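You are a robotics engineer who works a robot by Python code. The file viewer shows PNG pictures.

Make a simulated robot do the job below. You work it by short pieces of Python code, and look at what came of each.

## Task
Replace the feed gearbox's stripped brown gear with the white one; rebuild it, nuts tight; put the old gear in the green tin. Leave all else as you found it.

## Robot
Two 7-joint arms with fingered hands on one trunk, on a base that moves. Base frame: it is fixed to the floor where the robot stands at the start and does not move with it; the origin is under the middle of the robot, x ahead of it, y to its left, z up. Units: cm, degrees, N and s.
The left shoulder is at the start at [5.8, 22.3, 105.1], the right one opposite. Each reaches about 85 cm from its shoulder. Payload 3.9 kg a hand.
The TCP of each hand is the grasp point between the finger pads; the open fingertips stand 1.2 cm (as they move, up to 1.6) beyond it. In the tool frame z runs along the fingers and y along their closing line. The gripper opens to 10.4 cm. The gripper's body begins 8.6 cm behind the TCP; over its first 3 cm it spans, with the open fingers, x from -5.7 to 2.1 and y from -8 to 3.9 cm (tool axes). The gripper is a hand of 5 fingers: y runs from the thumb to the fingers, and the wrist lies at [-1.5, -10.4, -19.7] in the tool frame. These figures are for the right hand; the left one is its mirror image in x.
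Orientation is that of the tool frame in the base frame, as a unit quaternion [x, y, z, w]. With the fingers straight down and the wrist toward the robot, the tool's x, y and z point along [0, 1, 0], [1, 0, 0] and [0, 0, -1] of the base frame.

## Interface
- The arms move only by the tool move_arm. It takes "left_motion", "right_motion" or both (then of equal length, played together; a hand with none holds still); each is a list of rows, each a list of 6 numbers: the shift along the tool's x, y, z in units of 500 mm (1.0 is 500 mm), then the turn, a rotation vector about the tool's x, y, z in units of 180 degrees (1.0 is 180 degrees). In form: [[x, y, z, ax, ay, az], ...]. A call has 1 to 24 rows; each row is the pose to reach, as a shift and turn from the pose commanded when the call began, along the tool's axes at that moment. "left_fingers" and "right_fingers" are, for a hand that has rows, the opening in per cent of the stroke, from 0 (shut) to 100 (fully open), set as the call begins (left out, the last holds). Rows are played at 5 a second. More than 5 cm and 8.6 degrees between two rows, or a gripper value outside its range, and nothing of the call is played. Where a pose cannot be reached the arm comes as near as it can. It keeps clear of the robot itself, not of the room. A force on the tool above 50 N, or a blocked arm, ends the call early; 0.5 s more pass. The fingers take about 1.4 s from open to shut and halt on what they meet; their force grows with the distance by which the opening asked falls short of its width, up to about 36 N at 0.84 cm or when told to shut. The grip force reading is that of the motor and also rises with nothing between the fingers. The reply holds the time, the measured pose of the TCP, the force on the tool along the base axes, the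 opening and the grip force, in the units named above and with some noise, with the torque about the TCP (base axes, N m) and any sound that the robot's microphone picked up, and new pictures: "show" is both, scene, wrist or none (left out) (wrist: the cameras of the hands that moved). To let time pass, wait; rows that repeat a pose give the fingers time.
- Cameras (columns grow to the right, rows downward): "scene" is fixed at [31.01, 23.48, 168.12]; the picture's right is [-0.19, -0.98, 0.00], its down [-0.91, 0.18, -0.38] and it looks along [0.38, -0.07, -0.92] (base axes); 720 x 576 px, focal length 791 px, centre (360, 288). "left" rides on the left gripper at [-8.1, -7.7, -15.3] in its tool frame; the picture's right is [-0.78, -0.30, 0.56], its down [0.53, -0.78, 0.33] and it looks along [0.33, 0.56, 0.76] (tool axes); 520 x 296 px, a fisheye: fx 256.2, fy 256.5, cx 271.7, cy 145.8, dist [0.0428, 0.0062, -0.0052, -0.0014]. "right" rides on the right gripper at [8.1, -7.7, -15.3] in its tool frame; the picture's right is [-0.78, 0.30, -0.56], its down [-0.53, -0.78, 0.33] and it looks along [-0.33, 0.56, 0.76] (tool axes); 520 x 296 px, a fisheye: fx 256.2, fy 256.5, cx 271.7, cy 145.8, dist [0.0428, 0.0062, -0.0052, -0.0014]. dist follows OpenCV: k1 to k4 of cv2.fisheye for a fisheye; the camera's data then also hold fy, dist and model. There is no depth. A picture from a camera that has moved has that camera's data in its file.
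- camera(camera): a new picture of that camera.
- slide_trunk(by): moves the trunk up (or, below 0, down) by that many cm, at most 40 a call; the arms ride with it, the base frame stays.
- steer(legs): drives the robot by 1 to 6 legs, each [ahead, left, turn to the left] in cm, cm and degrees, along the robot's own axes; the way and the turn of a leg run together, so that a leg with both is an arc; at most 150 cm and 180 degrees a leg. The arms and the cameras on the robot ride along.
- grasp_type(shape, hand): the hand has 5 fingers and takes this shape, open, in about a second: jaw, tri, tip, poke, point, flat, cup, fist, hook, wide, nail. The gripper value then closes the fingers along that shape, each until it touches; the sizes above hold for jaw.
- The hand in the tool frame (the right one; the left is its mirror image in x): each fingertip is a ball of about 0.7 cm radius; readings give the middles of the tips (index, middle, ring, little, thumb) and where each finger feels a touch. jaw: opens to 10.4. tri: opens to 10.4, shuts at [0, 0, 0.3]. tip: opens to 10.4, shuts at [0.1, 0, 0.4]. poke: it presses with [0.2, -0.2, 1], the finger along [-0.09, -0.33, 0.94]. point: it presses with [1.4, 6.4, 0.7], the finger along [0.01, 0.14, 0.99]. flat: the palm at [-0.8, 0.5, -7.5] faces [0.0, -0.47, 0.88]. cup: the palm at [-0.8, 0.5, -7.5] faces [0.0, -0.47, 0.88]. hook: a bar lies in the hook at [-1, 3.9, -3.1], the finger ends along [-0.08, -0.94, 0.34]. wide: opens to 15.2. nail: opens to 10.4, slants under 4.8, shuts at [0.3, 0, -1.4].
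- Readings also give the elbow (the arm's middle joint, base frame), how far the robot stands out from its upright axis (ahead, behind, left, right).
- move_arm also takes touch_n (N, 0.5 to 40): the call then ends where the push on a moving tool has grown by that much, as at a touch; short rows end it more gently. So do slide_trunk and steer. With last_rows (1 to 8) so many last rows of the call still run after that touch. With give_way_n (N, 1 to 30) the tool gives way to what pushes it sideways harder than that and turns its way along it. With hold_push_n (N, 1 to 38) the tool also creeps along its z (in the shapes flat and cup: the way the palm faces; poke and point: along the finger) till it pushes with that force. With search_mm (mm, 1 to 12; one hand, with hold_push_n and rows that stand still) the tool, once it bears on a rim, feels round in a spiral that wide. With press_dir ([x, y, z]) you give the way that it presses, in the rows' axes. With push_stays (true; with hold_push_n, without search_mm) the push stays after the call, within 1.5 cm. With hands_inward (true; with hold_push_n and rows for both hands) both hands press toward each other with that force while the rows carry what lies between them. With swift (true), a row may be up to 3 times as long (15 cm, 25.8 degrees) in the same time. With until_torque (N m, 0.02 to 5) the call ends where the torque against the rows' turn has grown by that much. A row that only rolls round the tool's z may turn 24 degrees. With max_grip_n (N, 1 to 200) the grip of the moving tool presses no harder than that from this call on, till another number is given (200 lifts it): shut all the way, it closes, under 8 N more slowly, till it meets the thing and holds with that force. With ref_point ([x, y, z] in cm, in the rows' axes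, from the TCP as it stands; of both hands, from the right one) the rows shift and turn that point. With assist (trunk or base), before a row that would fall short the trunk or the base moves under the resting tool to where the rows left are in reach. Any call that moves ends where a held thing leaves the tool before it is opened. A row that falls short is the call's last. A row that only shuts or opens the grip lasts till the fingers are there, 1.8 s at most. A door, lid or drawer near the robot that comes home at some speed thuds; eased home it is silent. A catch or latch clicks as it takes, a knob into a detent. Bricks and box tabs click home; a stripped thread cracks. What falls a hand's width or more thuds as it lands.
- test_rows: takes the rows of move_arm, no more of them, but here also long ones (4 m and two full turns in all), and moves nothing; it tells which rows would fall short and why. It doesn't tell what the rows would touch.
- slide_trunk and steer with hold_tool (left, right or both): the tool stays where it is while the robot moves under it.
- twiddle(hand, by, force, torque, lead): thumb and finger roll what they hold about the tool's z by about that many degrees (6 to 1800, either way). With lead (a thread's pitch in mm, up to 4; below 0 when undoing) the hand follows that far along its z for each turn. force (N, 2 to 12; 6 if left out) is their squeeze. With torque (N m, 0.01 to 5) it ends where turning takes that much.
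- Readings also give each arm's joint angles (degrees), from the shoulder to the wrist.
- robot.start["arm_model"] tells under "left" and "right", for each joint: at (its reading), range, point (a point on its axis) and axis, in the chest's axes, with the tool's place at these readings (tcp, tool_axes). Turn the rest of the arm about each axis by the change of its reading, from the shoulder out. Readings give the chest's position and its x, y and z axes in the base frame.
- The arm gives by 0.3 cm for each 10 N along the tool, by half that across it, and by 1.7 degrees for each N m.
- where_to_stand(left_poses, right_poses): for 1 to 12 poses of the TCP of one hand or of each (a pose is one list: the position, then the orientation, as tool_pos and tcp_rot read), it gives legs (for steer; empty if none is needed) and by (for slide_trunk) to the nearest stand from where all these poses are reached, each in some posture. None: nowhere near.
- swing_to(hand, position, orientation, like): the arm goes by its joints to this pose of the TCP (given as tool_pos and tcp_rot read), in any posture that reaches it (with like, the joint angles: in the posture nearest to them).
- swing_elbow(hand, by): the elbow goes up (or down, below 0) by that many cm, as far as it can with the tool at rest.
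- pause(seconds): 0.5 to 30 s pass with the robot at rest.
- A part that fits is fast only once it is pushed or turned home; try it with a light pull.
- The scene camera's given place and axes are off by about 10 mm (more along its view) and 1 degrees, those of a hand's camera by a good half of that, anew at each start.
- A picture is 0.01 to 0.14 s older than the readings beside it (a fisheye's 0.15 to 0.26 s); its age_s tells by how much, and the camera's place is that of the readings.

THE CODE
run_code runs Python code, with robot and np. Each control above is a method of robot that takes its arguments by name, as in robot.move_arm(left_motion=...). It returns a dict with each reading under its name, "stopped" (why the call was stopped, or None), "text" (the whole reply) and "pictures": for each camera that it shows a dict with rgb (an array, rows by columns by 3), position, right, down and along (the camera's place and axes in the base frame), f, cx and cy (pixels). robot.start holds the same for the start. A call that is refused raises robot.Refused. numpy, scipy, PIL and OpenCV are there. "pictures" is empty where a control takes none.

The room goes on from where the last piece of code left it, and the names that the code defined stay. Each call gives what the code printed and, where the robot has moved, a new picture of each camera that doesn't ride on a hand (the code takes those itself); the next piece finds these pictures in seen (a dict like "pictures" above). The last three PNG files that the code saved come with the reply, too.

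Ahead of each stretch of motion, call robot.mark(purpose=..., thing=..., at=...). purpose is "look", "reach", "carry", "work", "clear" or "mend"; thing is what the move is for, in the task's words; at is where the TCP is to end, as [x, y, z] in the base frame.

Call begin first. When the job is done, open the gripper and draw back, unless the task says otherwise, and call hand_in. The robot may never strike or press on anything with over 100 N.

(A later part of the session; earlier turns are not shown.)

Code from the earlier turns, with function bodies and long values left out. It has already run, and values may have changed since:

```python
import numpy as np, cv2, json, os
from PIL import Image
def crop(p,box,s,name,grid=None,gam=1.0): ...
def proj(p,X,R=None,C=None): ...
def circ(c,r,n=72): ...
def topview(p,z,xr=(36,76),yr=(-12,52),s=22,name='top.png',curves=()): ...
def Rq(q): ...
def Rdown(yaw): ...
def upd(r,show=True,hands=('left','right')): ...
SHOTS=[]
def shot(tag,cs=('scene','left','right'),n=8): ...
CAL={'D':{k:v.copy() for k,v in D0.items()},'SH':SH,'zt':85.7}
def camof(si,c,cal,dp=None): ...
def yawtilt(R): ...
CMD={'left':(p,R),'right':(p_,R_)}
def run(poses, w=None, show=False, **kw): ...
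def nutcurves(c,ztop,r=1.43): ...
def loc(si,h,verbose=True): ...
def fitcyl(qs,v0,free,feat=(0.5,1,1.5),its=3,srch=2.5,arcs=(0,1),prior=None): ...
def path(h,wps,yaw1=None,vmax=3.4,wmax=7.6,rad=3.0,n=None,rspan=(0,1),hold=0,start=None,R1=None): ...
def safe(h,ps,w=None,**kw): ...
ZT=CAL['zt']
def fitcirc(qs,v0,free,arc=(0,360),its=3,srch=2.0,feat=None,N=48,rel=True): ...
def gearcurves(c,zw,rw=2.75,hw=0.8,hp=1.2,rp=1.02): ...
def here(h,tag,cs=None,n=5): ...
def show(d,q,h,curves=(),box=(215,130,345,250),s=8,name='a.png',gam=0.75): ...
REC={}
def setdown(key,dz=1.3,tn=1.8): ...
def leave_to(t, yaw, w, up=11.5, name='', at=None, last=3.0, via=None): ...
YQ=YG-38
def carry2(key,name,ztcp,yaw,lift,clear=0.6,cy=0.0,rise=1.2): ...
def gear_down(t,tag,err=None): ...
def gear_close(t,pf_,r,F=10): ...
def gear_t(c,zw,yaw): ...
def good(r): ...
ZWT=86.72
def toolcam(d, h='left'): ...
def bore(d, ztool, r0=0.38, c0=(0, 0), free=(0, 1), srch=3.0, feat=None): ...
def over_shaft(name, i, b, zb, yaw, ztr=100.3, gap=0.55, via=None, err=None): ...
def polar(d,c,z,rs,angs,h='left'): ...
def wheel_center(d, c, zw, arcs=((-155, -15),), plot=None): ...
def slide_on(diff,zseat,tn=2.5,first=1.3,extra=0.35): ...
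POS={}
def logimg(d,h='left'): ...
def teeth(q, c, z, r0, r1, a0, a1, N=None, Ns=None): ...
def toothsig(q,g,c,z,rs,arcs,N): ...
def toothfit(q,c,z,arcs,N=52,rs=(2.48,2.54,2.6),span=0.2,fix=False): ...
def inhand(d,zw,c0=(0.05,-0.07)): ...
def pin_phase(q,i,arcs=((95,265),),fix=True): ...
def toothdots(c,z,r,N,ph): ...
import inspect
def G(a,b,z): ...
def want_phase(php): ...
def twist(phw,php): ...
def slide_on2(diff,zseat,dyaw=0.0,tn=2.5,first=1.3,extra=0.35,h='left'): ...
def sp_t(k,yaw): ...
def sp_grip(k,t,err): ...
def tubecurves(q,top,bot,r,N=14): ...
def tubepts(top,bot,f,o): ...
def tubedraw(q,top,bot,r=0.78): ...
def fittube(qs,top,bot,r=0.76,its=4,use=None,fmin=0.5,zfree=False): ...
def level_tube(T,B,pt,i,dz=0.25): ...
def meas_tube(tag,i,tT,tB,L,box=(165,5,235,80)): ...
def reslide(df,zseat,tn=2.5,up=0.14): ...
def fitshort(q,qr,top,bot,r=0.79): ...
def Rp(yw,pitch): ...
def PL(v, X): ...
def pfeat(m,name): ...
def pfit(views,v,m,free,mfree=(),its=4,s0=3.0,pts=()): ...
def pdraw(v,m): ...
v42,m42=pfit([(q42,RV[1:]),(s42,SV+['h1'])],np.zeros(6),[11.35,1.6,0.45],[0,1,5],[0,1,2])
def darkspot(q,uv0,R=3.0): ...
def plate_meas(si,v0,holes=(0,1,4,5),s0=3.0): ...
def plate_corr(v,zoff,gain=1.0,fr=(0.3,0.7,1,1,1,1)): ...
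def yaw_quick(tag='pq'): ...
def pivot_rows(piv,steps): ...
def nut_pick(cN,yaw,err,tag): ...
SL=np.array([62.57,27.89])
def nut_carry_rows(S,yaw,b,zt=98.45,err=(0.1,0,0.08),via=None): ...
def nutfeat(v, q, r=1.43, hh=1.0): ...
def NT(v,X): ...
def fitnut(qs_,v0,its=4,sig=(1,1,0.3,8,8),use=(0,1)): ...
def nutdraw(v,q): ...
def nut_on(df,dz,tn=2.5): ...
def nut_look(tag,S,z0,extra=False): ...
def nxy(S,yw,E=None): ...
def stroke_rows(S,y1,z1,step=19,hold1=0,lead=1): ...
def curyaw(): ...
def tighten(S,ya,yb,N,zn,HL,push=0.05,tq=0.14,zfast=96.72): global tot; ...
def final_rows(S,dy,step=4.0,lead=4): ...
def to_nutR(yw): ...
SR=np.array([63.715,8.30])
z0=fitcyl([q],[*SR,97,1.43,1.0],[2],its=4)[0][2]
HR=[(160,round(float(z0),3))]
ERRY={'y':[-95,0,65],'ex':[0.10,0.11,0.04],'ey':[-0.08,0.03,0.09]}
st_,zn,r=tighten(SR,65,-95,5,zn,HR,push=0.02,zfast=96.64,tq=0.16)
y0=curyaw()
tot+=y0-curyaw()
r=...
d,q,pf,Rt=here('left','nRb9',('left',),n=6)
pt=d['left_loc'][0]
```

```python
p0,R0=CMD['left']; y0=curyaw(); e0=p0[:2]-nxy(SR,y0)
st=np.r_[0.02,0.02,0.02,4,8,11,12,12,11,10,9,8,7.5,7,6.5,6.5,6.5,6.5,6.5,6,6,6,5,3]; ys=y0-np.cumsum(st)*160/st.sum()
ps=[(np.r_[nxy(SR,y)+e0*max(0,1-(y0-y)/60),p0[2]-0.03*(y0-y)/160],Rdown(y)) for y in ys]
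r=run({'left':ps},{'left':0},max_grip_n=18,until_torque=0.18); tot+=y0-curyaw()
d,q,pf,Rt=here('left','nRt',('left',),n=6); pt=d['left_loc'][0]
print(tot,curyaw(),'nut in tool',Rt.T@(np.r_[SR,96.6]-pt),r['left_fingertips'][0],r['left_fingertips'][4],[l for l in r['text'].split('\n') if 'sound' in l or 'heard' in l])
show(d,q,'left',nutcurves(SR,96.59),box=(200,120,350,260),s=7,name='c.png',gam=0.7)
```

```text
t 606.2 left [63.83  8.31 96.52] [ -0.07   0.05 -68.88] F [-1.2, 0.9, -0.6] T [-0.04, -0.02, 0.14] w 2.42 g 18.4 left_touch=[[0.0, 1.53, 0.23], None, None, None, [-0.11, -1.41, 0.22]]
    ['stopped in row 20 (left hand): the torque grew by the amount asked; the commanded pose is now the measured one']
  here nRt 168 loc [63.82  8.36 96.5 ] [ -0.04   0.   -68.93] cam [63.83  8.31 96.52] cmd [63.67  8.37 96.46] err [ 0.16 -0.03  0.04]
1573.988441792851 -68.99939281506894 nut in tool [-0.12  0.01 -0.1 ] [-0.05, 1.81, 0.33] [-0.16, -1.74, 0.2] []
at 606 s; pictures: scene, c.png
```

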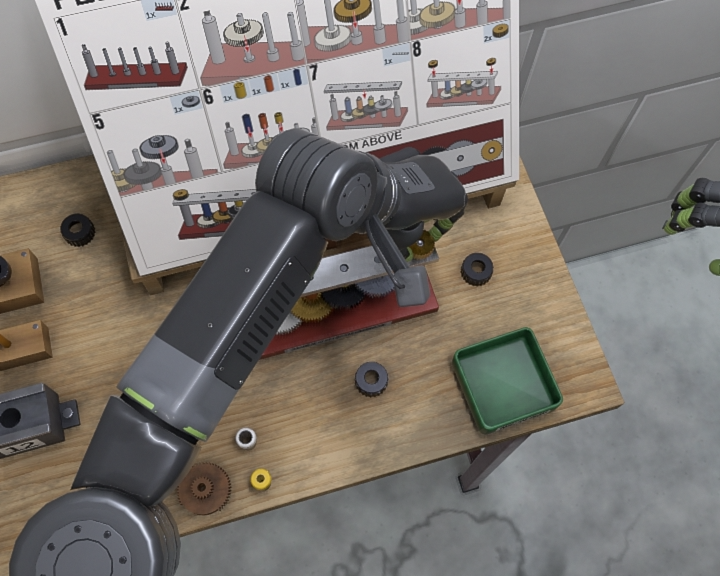

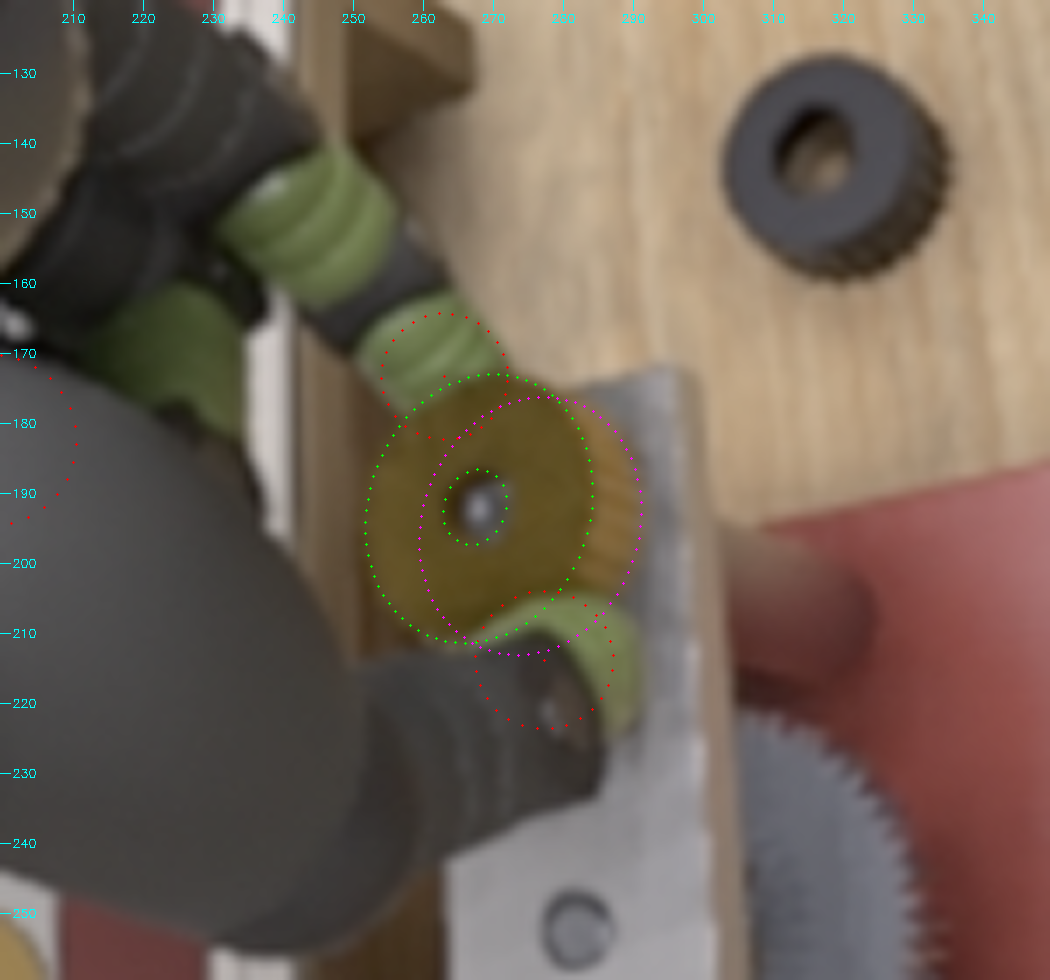

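```python
robot.mark(purpose='clear',thing='right nut',at=[float(SR[0]),float(SR[1]),100.5])
p,R=CMD['left']
r=run({'left':[(p+[0,0,0.01],R),(p+[0,0,0.04],R),(p+[0,0,0.15],R)]},{'left':4.2})
d,q,pf,Rt=here('left','nRdone',('left',),n=10); si=len(SHOTS)-1
print('now',fitcyl([q],[*SR,96.6,1.43,1.0],[2],its=4)[0][2],'start (yaw -95)',fitcyl([camof(24,'left',CAL)],[*SR,96.6,1.43,1.0],[2],its=4)[0][2])
ims=[crop(SHOTS[i]['left'],(225,145,335,255),7,None,10,0.7) for i in (24,si)]
Image.fromarray(np.hstack(ims)).save('a.png')
print(REC['g1']['park_cmd'][0],yawtilt(REC['g1']['park_cmd'][1]))
qs=camof(120,'scene',CAL)
tin=[np.array([50.3+a,1.3+b,z]) for a in (-4.75,4.75) for b in (-4.75,4.75) for z in (ZT,ZT+3)]
topview(qs,(43,58),(-6,9),ZT+3.0,50,'b.png') if False else None
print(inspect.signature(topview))
```

```text
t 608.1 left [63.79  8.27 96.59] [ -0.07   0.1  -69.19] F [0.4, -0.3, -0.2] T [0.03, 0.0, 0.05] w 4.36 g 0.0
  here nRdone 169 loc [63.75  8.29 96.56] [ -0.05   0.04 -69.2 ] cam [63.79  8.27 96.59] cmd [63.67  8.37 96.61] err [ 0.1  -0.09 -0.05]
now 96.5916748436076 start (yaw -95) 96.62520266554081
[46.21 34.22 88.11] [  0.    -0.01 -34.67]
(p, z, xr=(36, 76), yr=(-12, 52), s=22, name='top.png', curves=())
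at 608 s; pictures: scene, a.png
```

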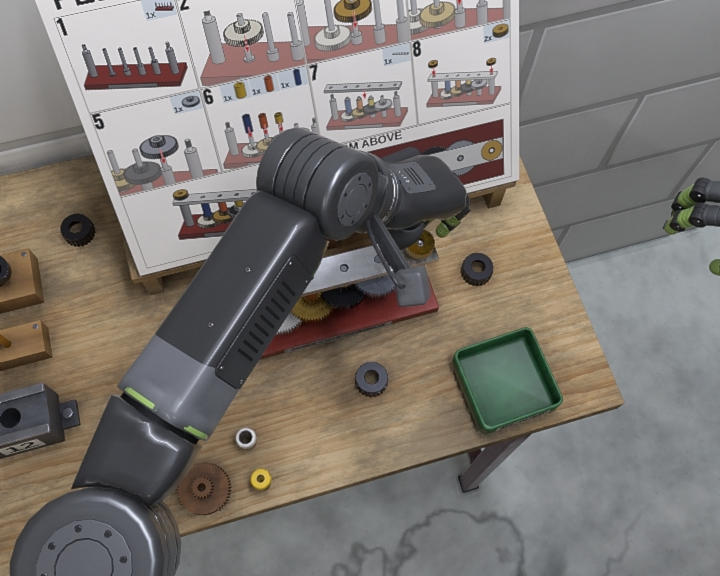

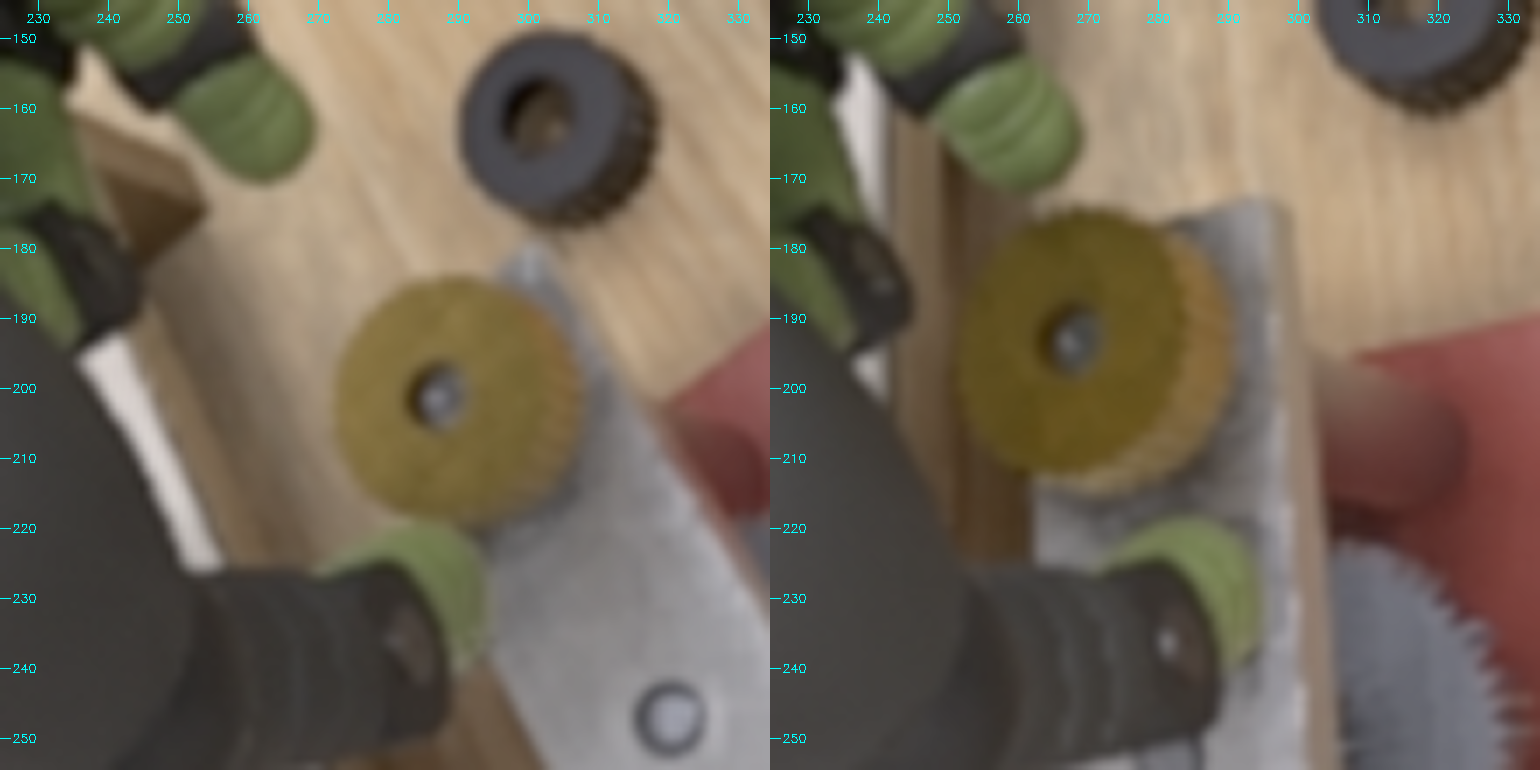

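```python
t=gear_t(POS['g1'],ZWT,YQ)
robot.mark(purpose='reach',thing='brown gear',at=[float(x) for x in t])
p,R=CMD['left']; ps=[(p+[0,0,0.8],R)]
ps+=path('left',[np.array([p[0],p[1],100.5]),np.array([50,29,100.0]),t+[0,0,7.5]],YQ,start=ps[-1],rad=2.5,vmax=3.6,rspan=(0.15,0.9))
r=safe('left',ps)
r=upd(robot.grasp_type(shape='tri',hand='left'),False,('left',))
r=safe('left',path('left',[t+[0,0,2.8]],vmax=1.3,hold=1),w=3.1)
d,q,pf,Rt=here('left','g1_pre',('left','scene'))
vb,n_,m_=fitcirc([q],[*POS['g1'],0.38],[0,1],srch=2.5); print(vb,n_,m_,r['left_gripper_width'])
show(d,q,'left',gearcurves(POS['g1'],ZWT)+[circ(POS['g1'],0.38,20)],box=(220,130,370,270),s=7,name='a.png',gam=0.7)
qs=camof(len(SHOTS)-1,'scene',CAL)
topview(qs,ZT+2.8,(42,59),(-7,10),50,'b.png')
```

```text
t 612.2 left [46.27 34.61 95.6 ] [  0.05   0.28 -34.7 ] F [-0.6, -0.1, 0.4] T [0.0, 0.0, 0.02] w 4.36 g 0.0
t 614.8 left [46.38 34.54 91.1 ] [ -0.03   0.32 -34.7 ] F [-1.2, -0.6, -0.7] T [-0.01, -0.01, -0.02] w 3.16 g 0.1
  here g1_pre 170 loc [46.28 34.6  91.17] [  0.06   0.27 -34.7 ] cam [46.38 34.54 91.1 ] cmd [46.18 34.5  90.99] err [0.13 0.08 0.16]
[46.15 34.52 87.92  0.38] 48 0.15 3.16
at 615 s; pictures: scene, a.png, b.png
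```

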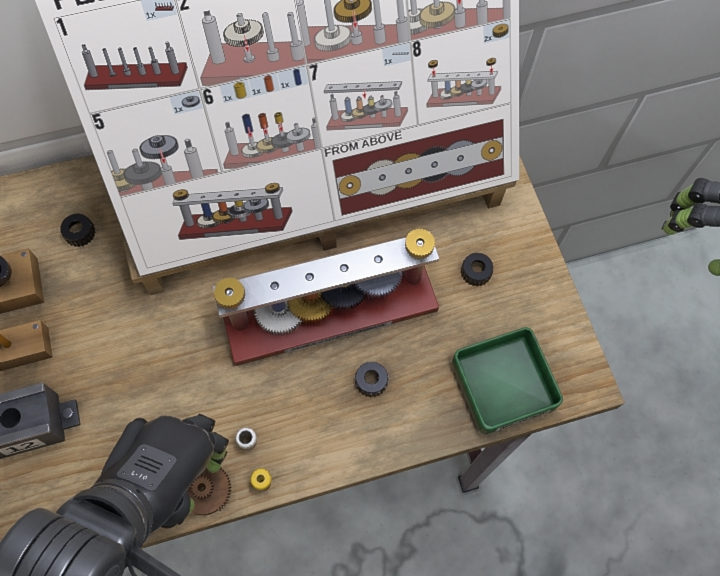

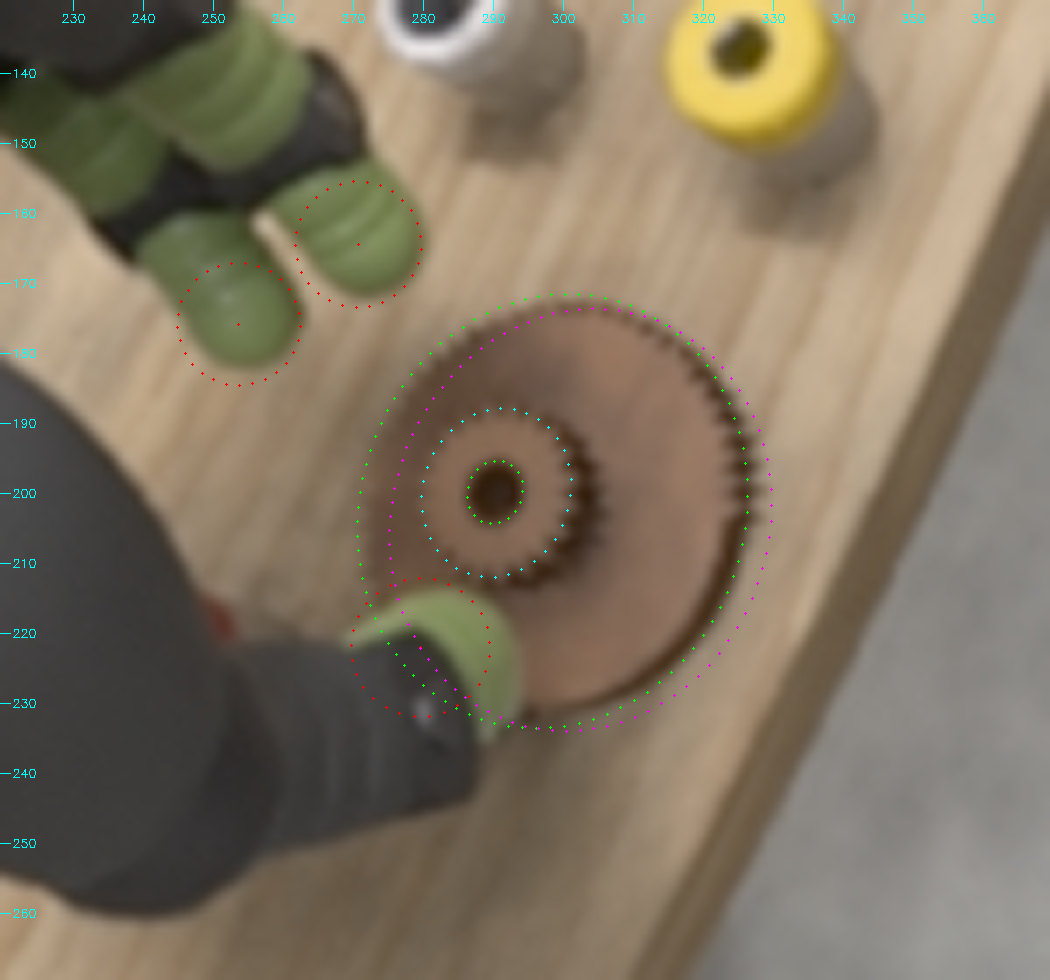

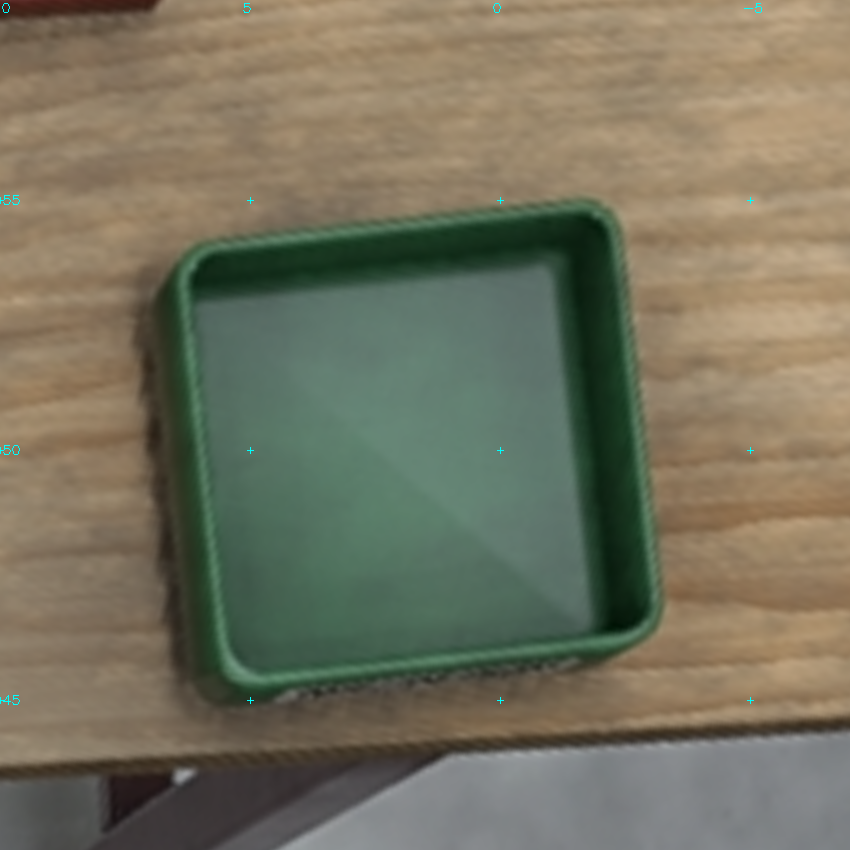

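```python
t=gear_t(vb[:2],ZWT,YQ)
r,d,q,pf,Rt=gear_down(t,'g1down2',err=np.array([0.1,0.04,0.1]))
assert np.abs(pf-t).max()<0.25
r=gear_close(t,pf,r)
d,q,pf,Rt=here('left','g1grip'); ZB=pf[2]-(ZWT-0.8); print('good',good(r),ZB)
show(d,q,'left',gearcurves(vb,ZWT),box=(230,145,330,245),s=7,name='b.png',gam=0.7)
if good(r):
    TIN=np.array([50.15,1.6]); tg=np.r_[TIN,ZT+0.2+ZB]
    robot.mark(purpose='carry',thing='brown gear',at=[float(x) for x in tg])
    p,R=CMD['left']; ps=[(p+[0,0,z],R) for z in (0.3,1.0)]
    ps+=path('left',[np.array([p[0],p[1],95.5]),np.r_[TIN,95.5],np.r_[TIN,92.2]],-30,start=ps[-1],rad=2.8,vmax=3.0,rspan=(0.2,0.85),hold=1)
    print(len(ps)); r=safe('left',ps)
    d,q,pf,Rt=here('left','g1tin',('left','right'))
    show(d,q,'left',gearcurves(pf,ZT+1.0),box=(170,70,420,290),s=4,name='a.png',gam=0.7)
```

```text
t 616.1 left [46.17 34.48 88.09] [ -0.03   0.19 -34.7 ] F [0.3, 0.4, -0.4] T [-0.03, -0.02, -0.04] w 3.28 g 0.0 left_mean force=[-0.19, -0.35, 0.61]
  here g1down2 171 loc [46.18 34.43 88.17] [  0.06   0.28 -34.66] cam [46.17 34.48 88.09] cmd [46.07 34.47 88.09] err [ 0.11 -0.03  0.06]
  off [ 0.01 -0.07 -0.04]
  shift [-0.01  0.06  0.  ]
t 617.4 left [46.14 34.51 88.14] [ -0.03   0.19 -34.68] F [-0.2, 0.6, -0.3] T [-0.05, -0.04, -0.02] w 1.32 g 5.9 left_mean force=[0.07, -0.05, 1.0] left_touch=[[-0.49, 0.52, 0.37], [0.7, 0.72, 0.45], None, None, [0.0, -1.03, 0.31]]
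  tips [[-0.89, 1.0, 0.43], [0.73, 1.41, 0.42], [0.07, -1.66, 0.27]] (array([ 0.25, -0.09]), np.float64(1.5777149219093727))
  here g1grip 172 loc [46.15 34.49 88.22] [  0.07   0.23 -34.65] cam [46.14 34.51 88.14] cmd [46.06 34.53 88.09] err [ 0.08 -0.03  0.1 ]
good True 2.274613135737212
22
t 623.0 left [50.36  1.56 92.28] [  0.03  -0.1  -30.23] F [0.0, -0.3, -0.9] T [-0.01, -0.02, -0.01] w 0.98 g 7.4 left_touch=[[-0.54, 0.6, 0.44], [0.59, 0.83, 0.34], None, None, [-0.03, -0.9, 0.28]]
  here g1tin 173 loc [50.32  1.6  92.28] [  0.06  -0.15 -30.19] cam [50.36  1.56 92.28] cmd [50.15  1.6  92.2 ] err [ 0.18 -0.01  0.08]
at 623 s; pictures: scene, b.png, a.png
```

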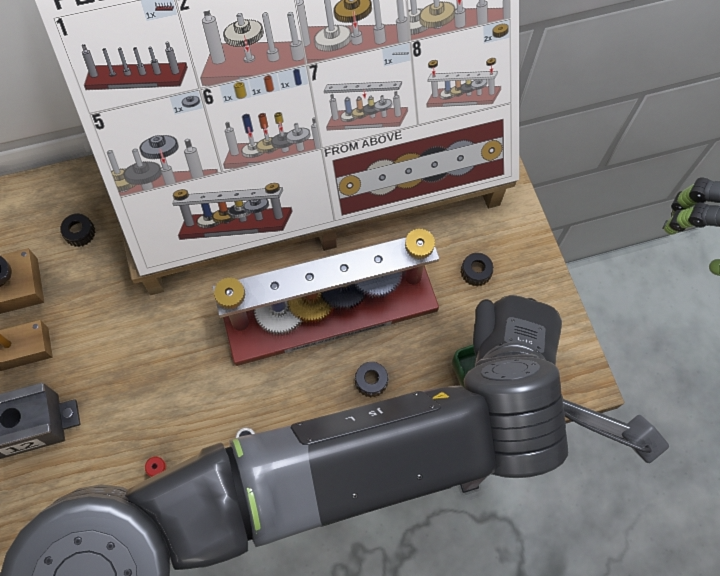

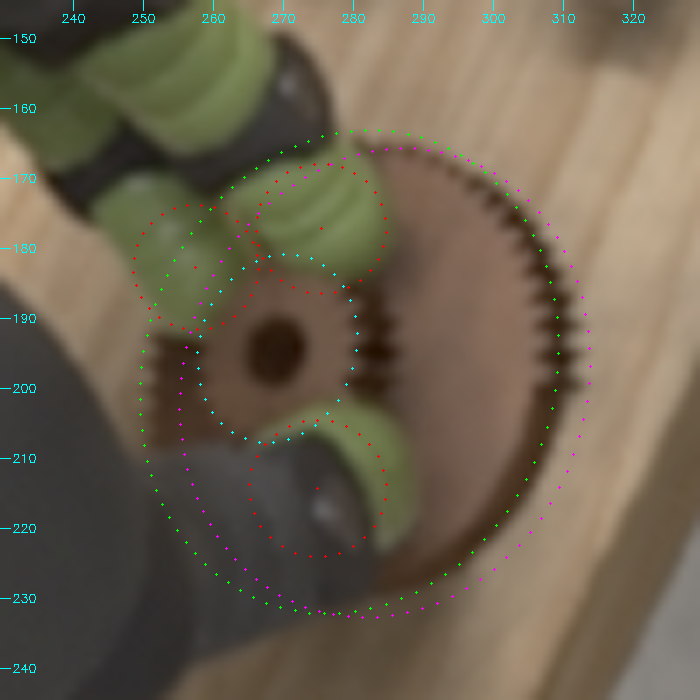

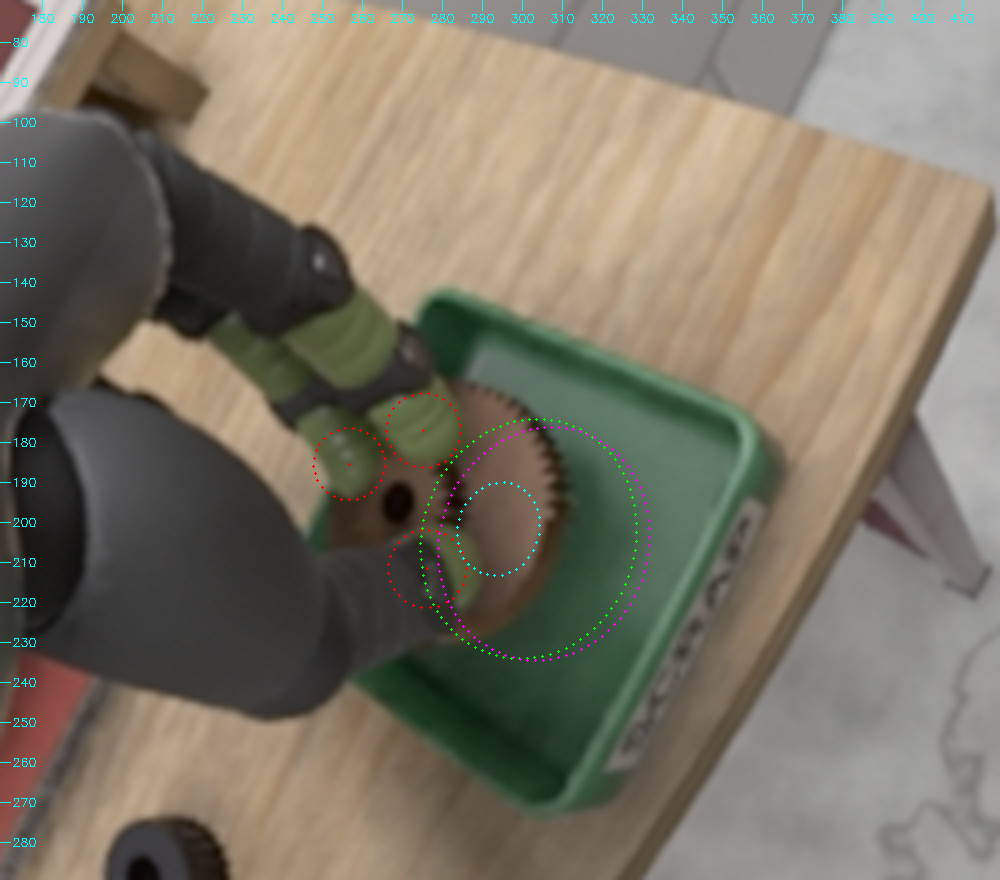

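```python
p,R=CMD['left']; p1=p+[-0.1,0,0]
zs=list(np.arange(0.45,3.3,0.47))+list(np.arange(3.5,4.45,0.17))
r=run({'left':[(p1-[0,0,z],R) for z in zs]},touch_n=2.2)
d,q,pf,Rt=here('left','g1set',('left','right')); print('underside',pf[2]-ZB,'table',ZT)
show(d,q,'left',gearcurves(pf,ZT+1.0),box=(170,70,420,290),s=4,name='a.png',gam=0.7)
```

```text
t 625.6 left [50.09  1.59 88.66] [ -0.02  -0.11 -30.25] F [0.8, -0.2, 1.8] T [0.04, 0.05, 0.0] w 1.0 g 7.8 left_touch=[[-0.58, 0.49, 0.35], [0.77, 0.8, 0.27], None, None, [0.0, -1.08, 0.41]]
    ["stopped in row 11 (left hand): the force on the tool changed by as much as was asked; the commanded pose now lies on the row's line, as far along as the tool got"]
  here g1set 174 loc [50.09  1.62 88.62] [  0.07  -0.02 -30.21] cam [50.09  1.59 88.66] cmd [50.01  1.54 88.58] err [0.08 0.07 0.05]
underside 86.35498485784372 table 85.92877891371121
at 626 s; pictures: scene, a.png
```

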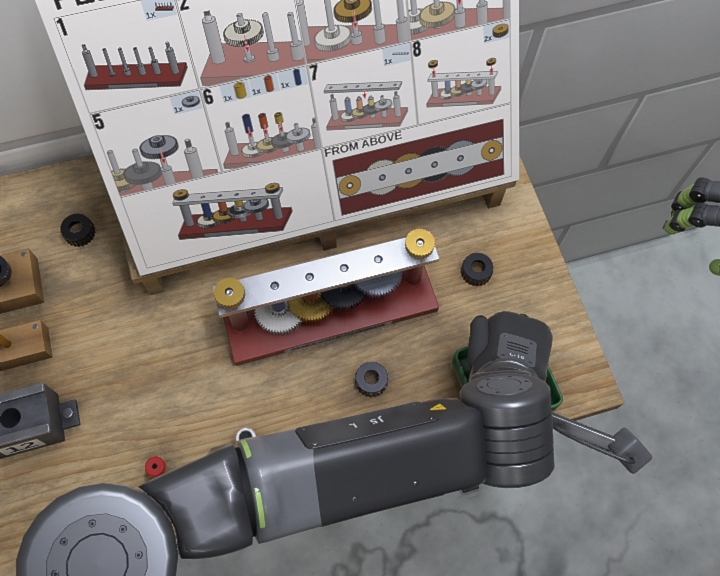

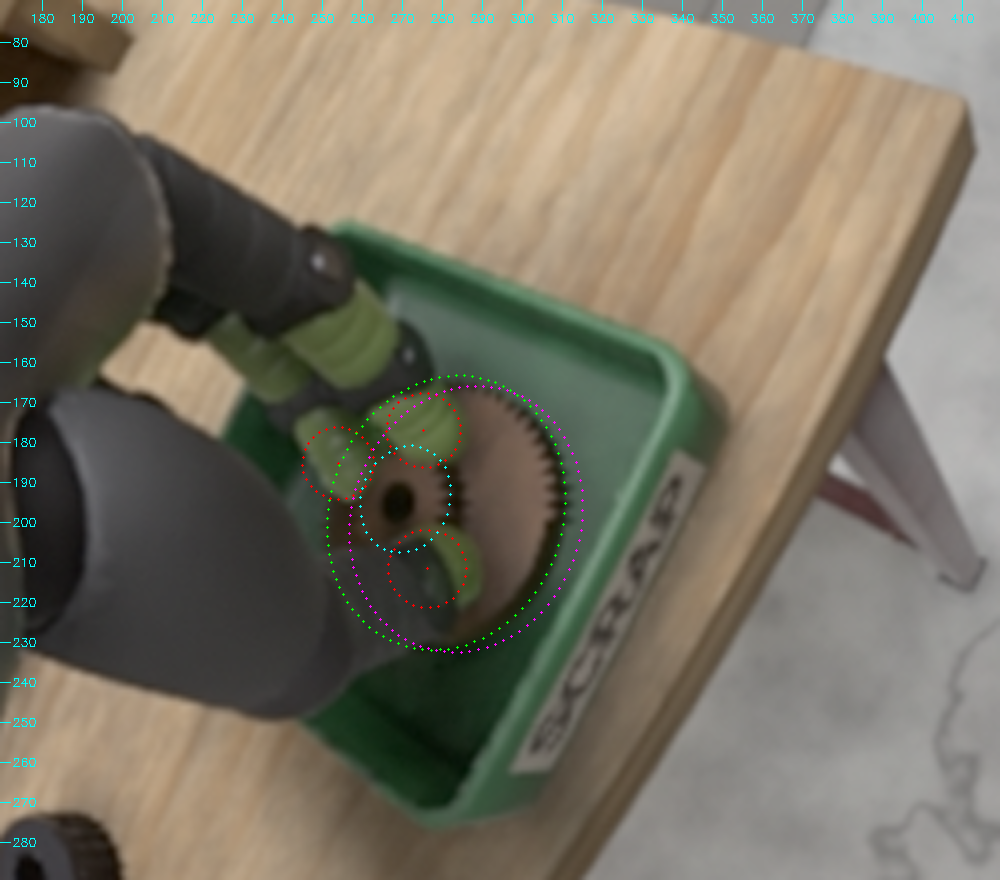

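```python
tp=np.array([48.0,36.0,101.0]); RL=Rp(-28,27)
robot.mark(purpose='clear',thing='brown gear',at=[float(x) for x in tp])
p,R=CMD['left']
ps=[(p+[0,0,0.03],R),(p+[0,0,0.15],R),(p+[0,0,1.0],R)]
rest=path('left',[np.array([p[0],p[1],99.5]),tp],start=ps[-1],R1=RL,rad=3.5,vmax=3.6,rspan=(0.25,1),hold=1)
print(len(rest))
r=safe('left',ps+rest,w=3.4)
d=shot('final',n=8); si=len(SHOTS)-1
ql,ptl,Rtl=loc(si,'left'); qr,ptr,Rtr=loc(si,'right'); qs=camof(si,'scene',CAL)
Image.fromarray(np.hstack([crop(SHOTS[0]['scene'],(0,180,640,560),1.4,None,None,0.9),crop(d['scene'],(0,180,640,560),1.4,None,None,0.9)])).save('a.png')
u0=proj(ql,G(0,0,92)[None])[0].astype(int)
crop(ql,(u0[0]-90,max(0,u0[1]-90),u0[0]+90,u0[1]+90),6,'b.png',None,0.7)
u0=proj(qr,G(0,0,92)[None])[0].astype(int)
crop(qr,(max(0,u0[0]-110),max(0,u0[1]-70),u0[0]+70,u0[1]+110),6,'c.png',None,0.7)
vp,_=pfit([(qs,[('back',-8,8),('front',-8,8),'h1','h2','h3','h4'])],v42,m42,[0,1,2,5]); print('plate',vp)
for S in (SL,SR): print('nut',fitcyl([qs,ql],[*S,96.6,1.43,1.0],[0,1,2]))
```

```text
18
t 631.7 left [ 48.11  36.21 100.99] [ -6.32 -26.23 -27.35] F [0.0, -0.7, -0.4] T [0.01, -0.01, 0.0] w 3.33 g 0.0
loc 175 left 226 dp [-0.07 -0.02 -0.12 -0.04  0.04  0.01] tool [ 48.02  36.26 101.09] [ -6.31 -26.16 -27.36]
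loc 175 right 144 dp [ 0.1   0.22 -0.09 -0.09 -0.1   0.11] tool [ 55.34 -15.9  102.41] [ 11.39 -28.73  41.66]
  res [('back', 24, np.float64(-0.18)), ('front', 24, np.float64(0.05)), ('h1', 24, np.float64(-0.1)), ('h2', 24, np.float64(-0.08)), ('h3', 24, np.float64(-0.05)), ('h4', 24, np.float64(-0.02))] []
plate [ 0.03 -0.06  0.11  0.    0.   -0.24]
nut (array([62.65, 27.87, 96.53,  1.43,  1.  ]), 120, np.float64(0.3132936080809557))
nut (array([63.75,  8.3 , 96.64,  1.43,  1.  ]), 110, np.float64(0.22976020774278066))
at 632 s; pictures: scene, a.png, b.png, c.png
```

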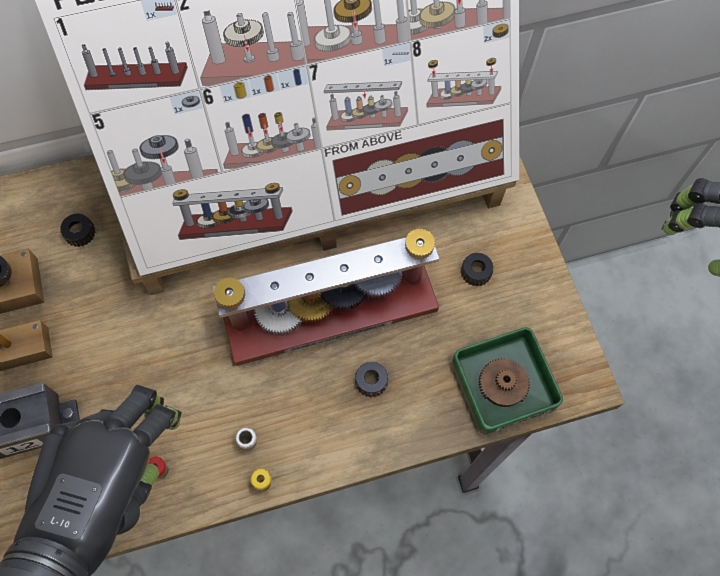

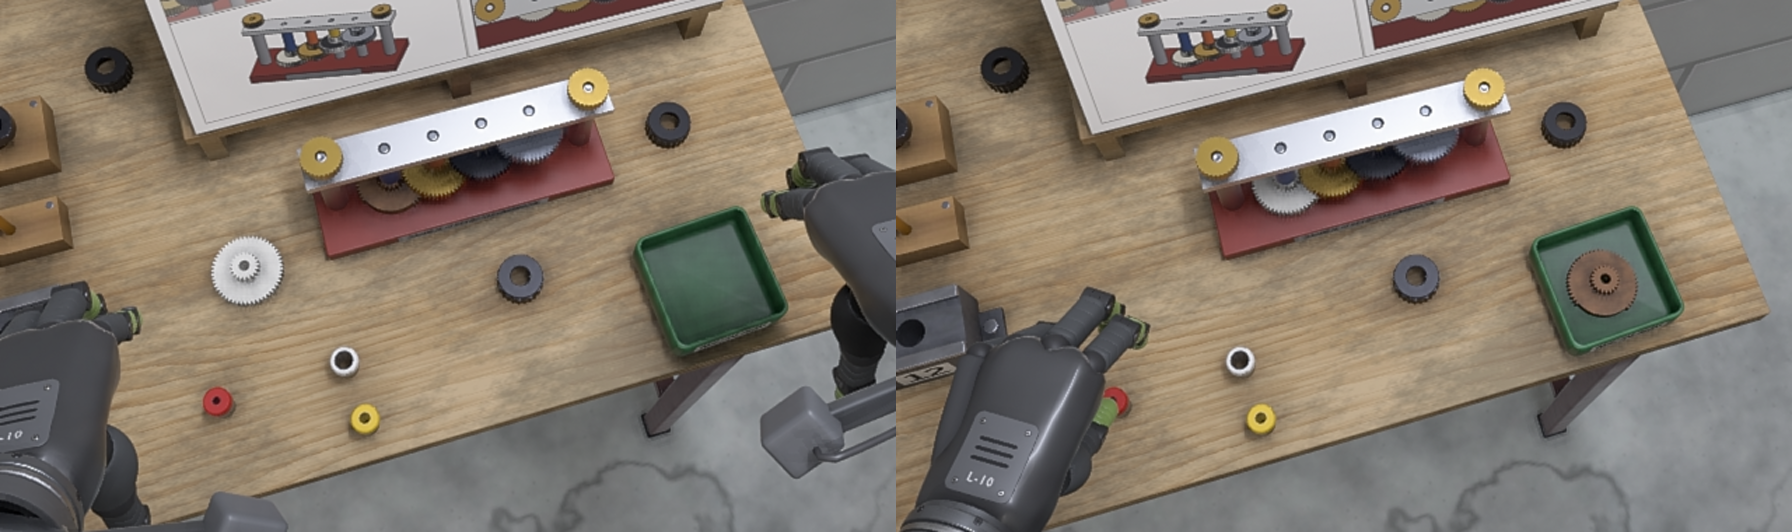

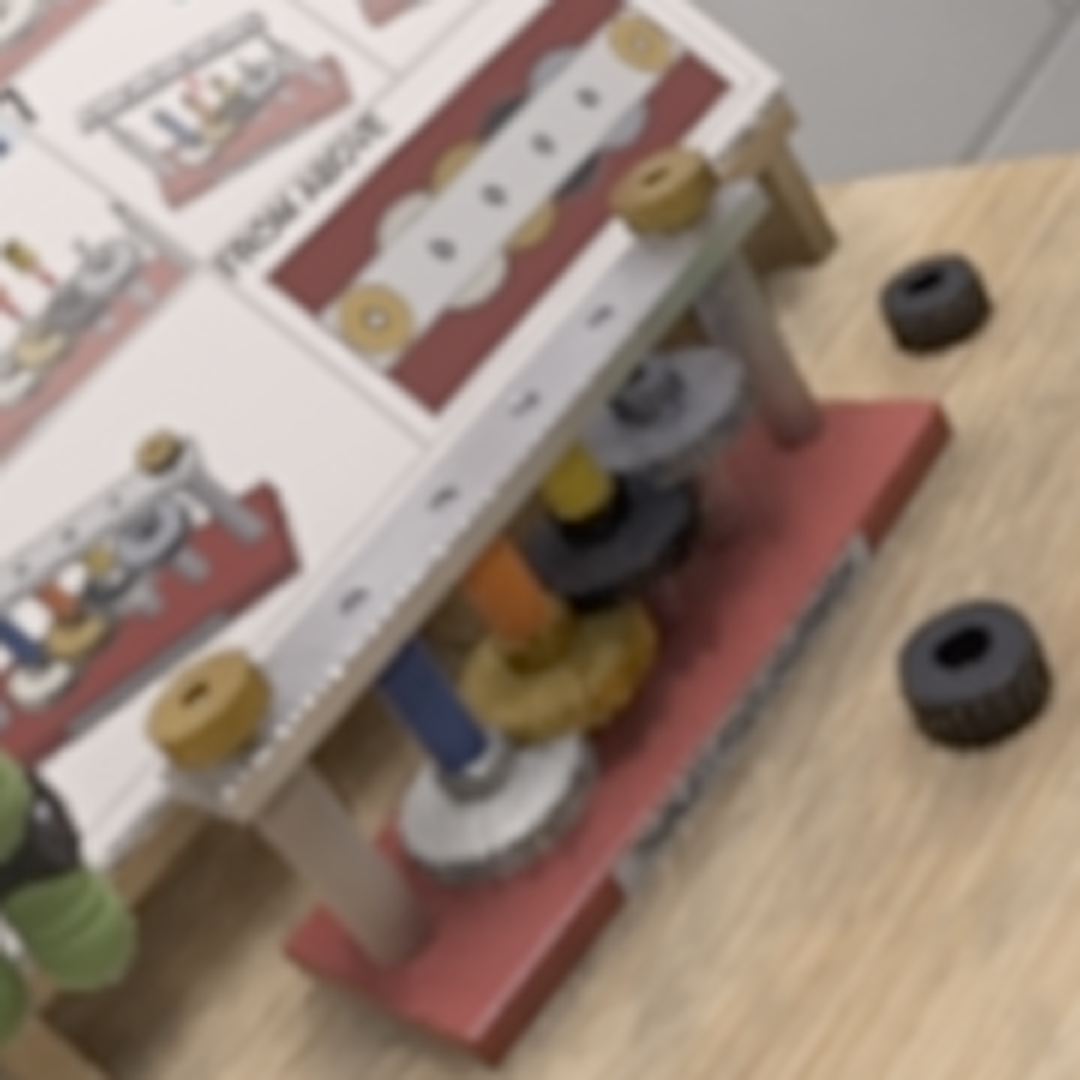

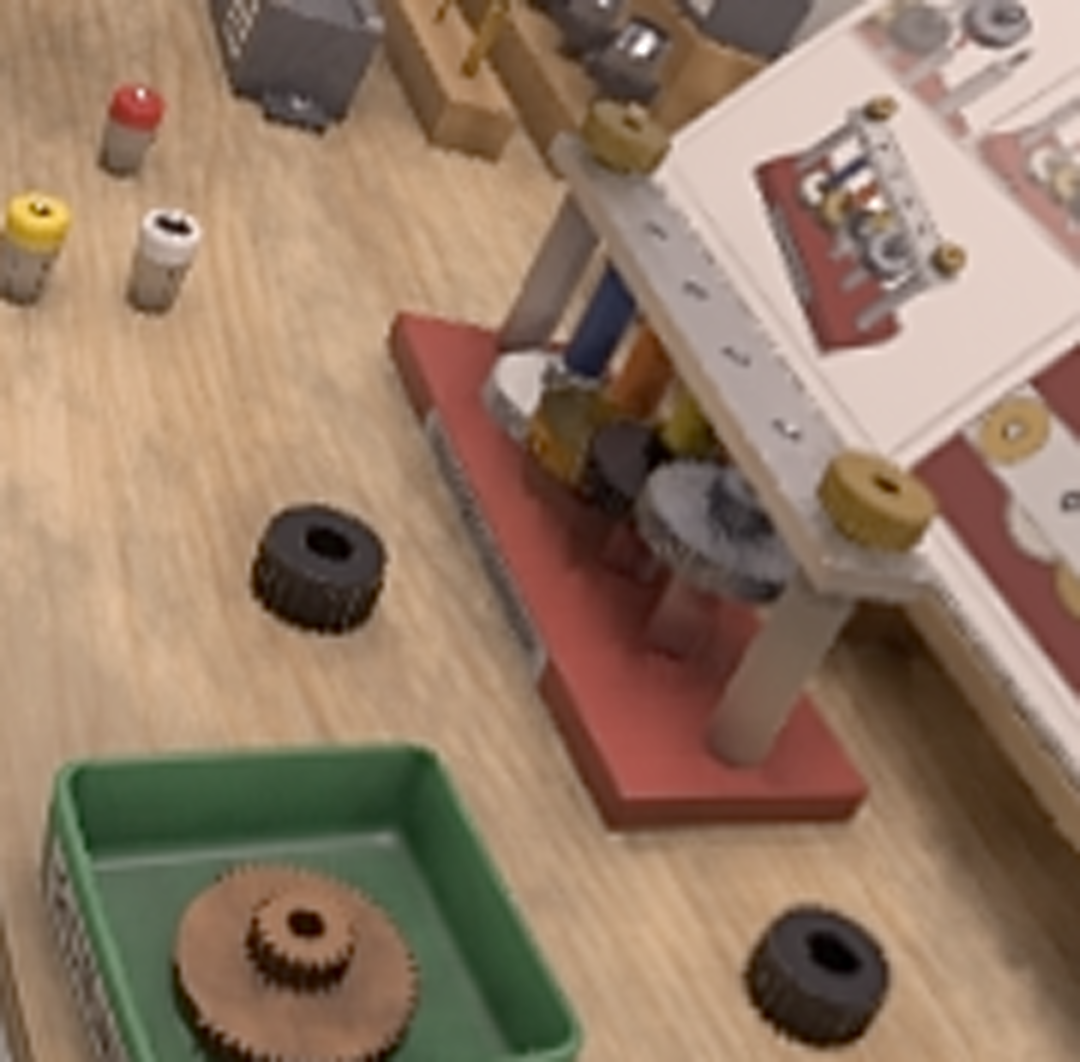

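```python
s0=camof(0,'scene',CAL)
for nm,qq in (('start',s0),('end',qs)):
    vp,_=pfit([(qq,[('back',-8,8),('front',-8,8),'h1','h2','h3','h4'])],v42,m42,[0,1,2,5]); print(nm,'plate',vp,[fitcyl([qq],[*S,96.6,1.43,1.0],[0,1])[0][:2] for S in (SL,SR)])
a=SHOTS[0]['scene']['rgb'].astype(float); b=d['scene']['rgb'].astype(float); b*=np.median(a[300:420,290:340],(0,1))/np.median(b[300:420,290:340],(0,1))
Image.fromarray(np.clip(128+2*(b-a),0,255).astype(np.uint8)).resize((1080,864)).save('a.png')
```

```text
res [('back', 24, np.float64(-0.17)), ('front', 24, np.float64(0.07)), ('h1', 24, np.float64(-0.11)), ('h2', 24, np.float64(-0.05)), ('h3', 24, np.float64(-0.02)), ('h4', 24, np.float64(-0.06))] []
start plate [ 0.   -0.02  0.02  0.    0.    0.05] [array([62.61, 27.86]), array([63.78,  8.28])]
  res [('back', 24, np.float64(-0.18)), ('front', 24, np.float64(0.05)), ('h1', 24, np.float64(-0.1)), ('h2', 24, np.float64(-0.08)), ('h3', 24, np.float64(-0.05)), ('h4', 24, np.float64(-0.02))] []
end plate [ 0.03 -0.06  0.11  0.    0.   -0.24] [array([62.61, 27.87]), array([63.77,  8.29])]
at 632 s; pictures: a.png
```

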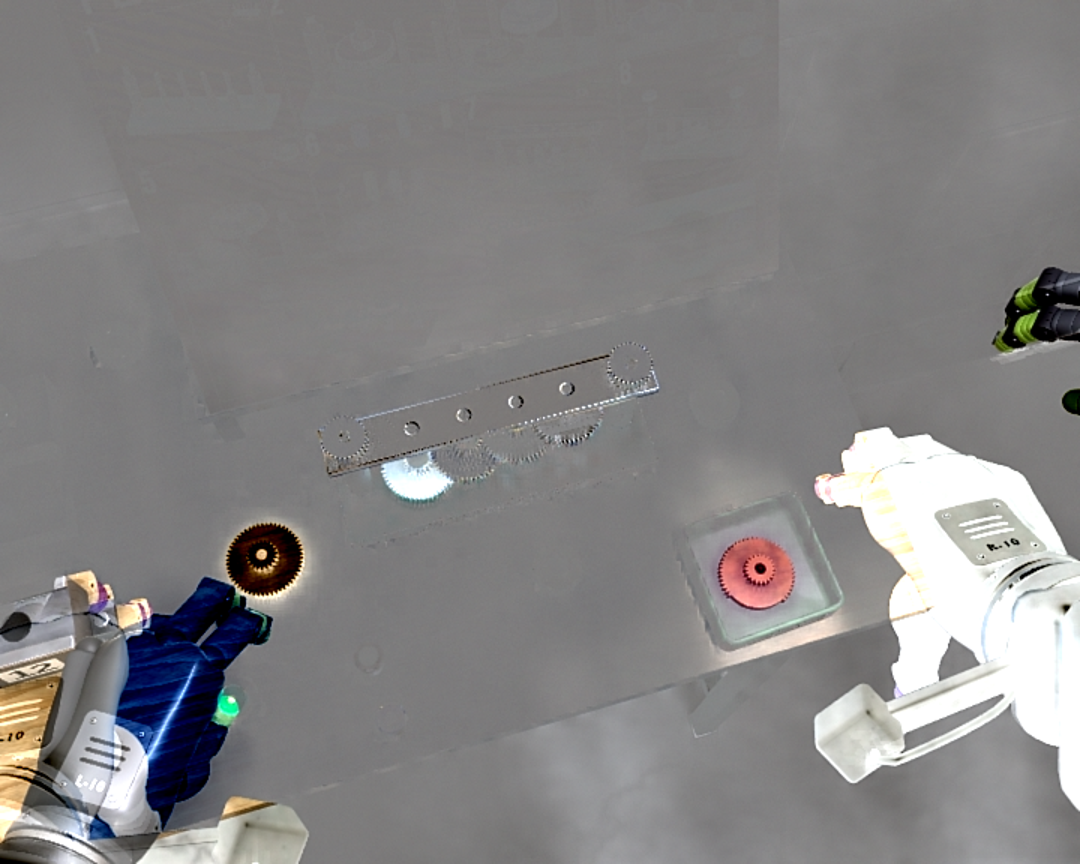

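Request:
hand_in()

```text
Handed in.
```

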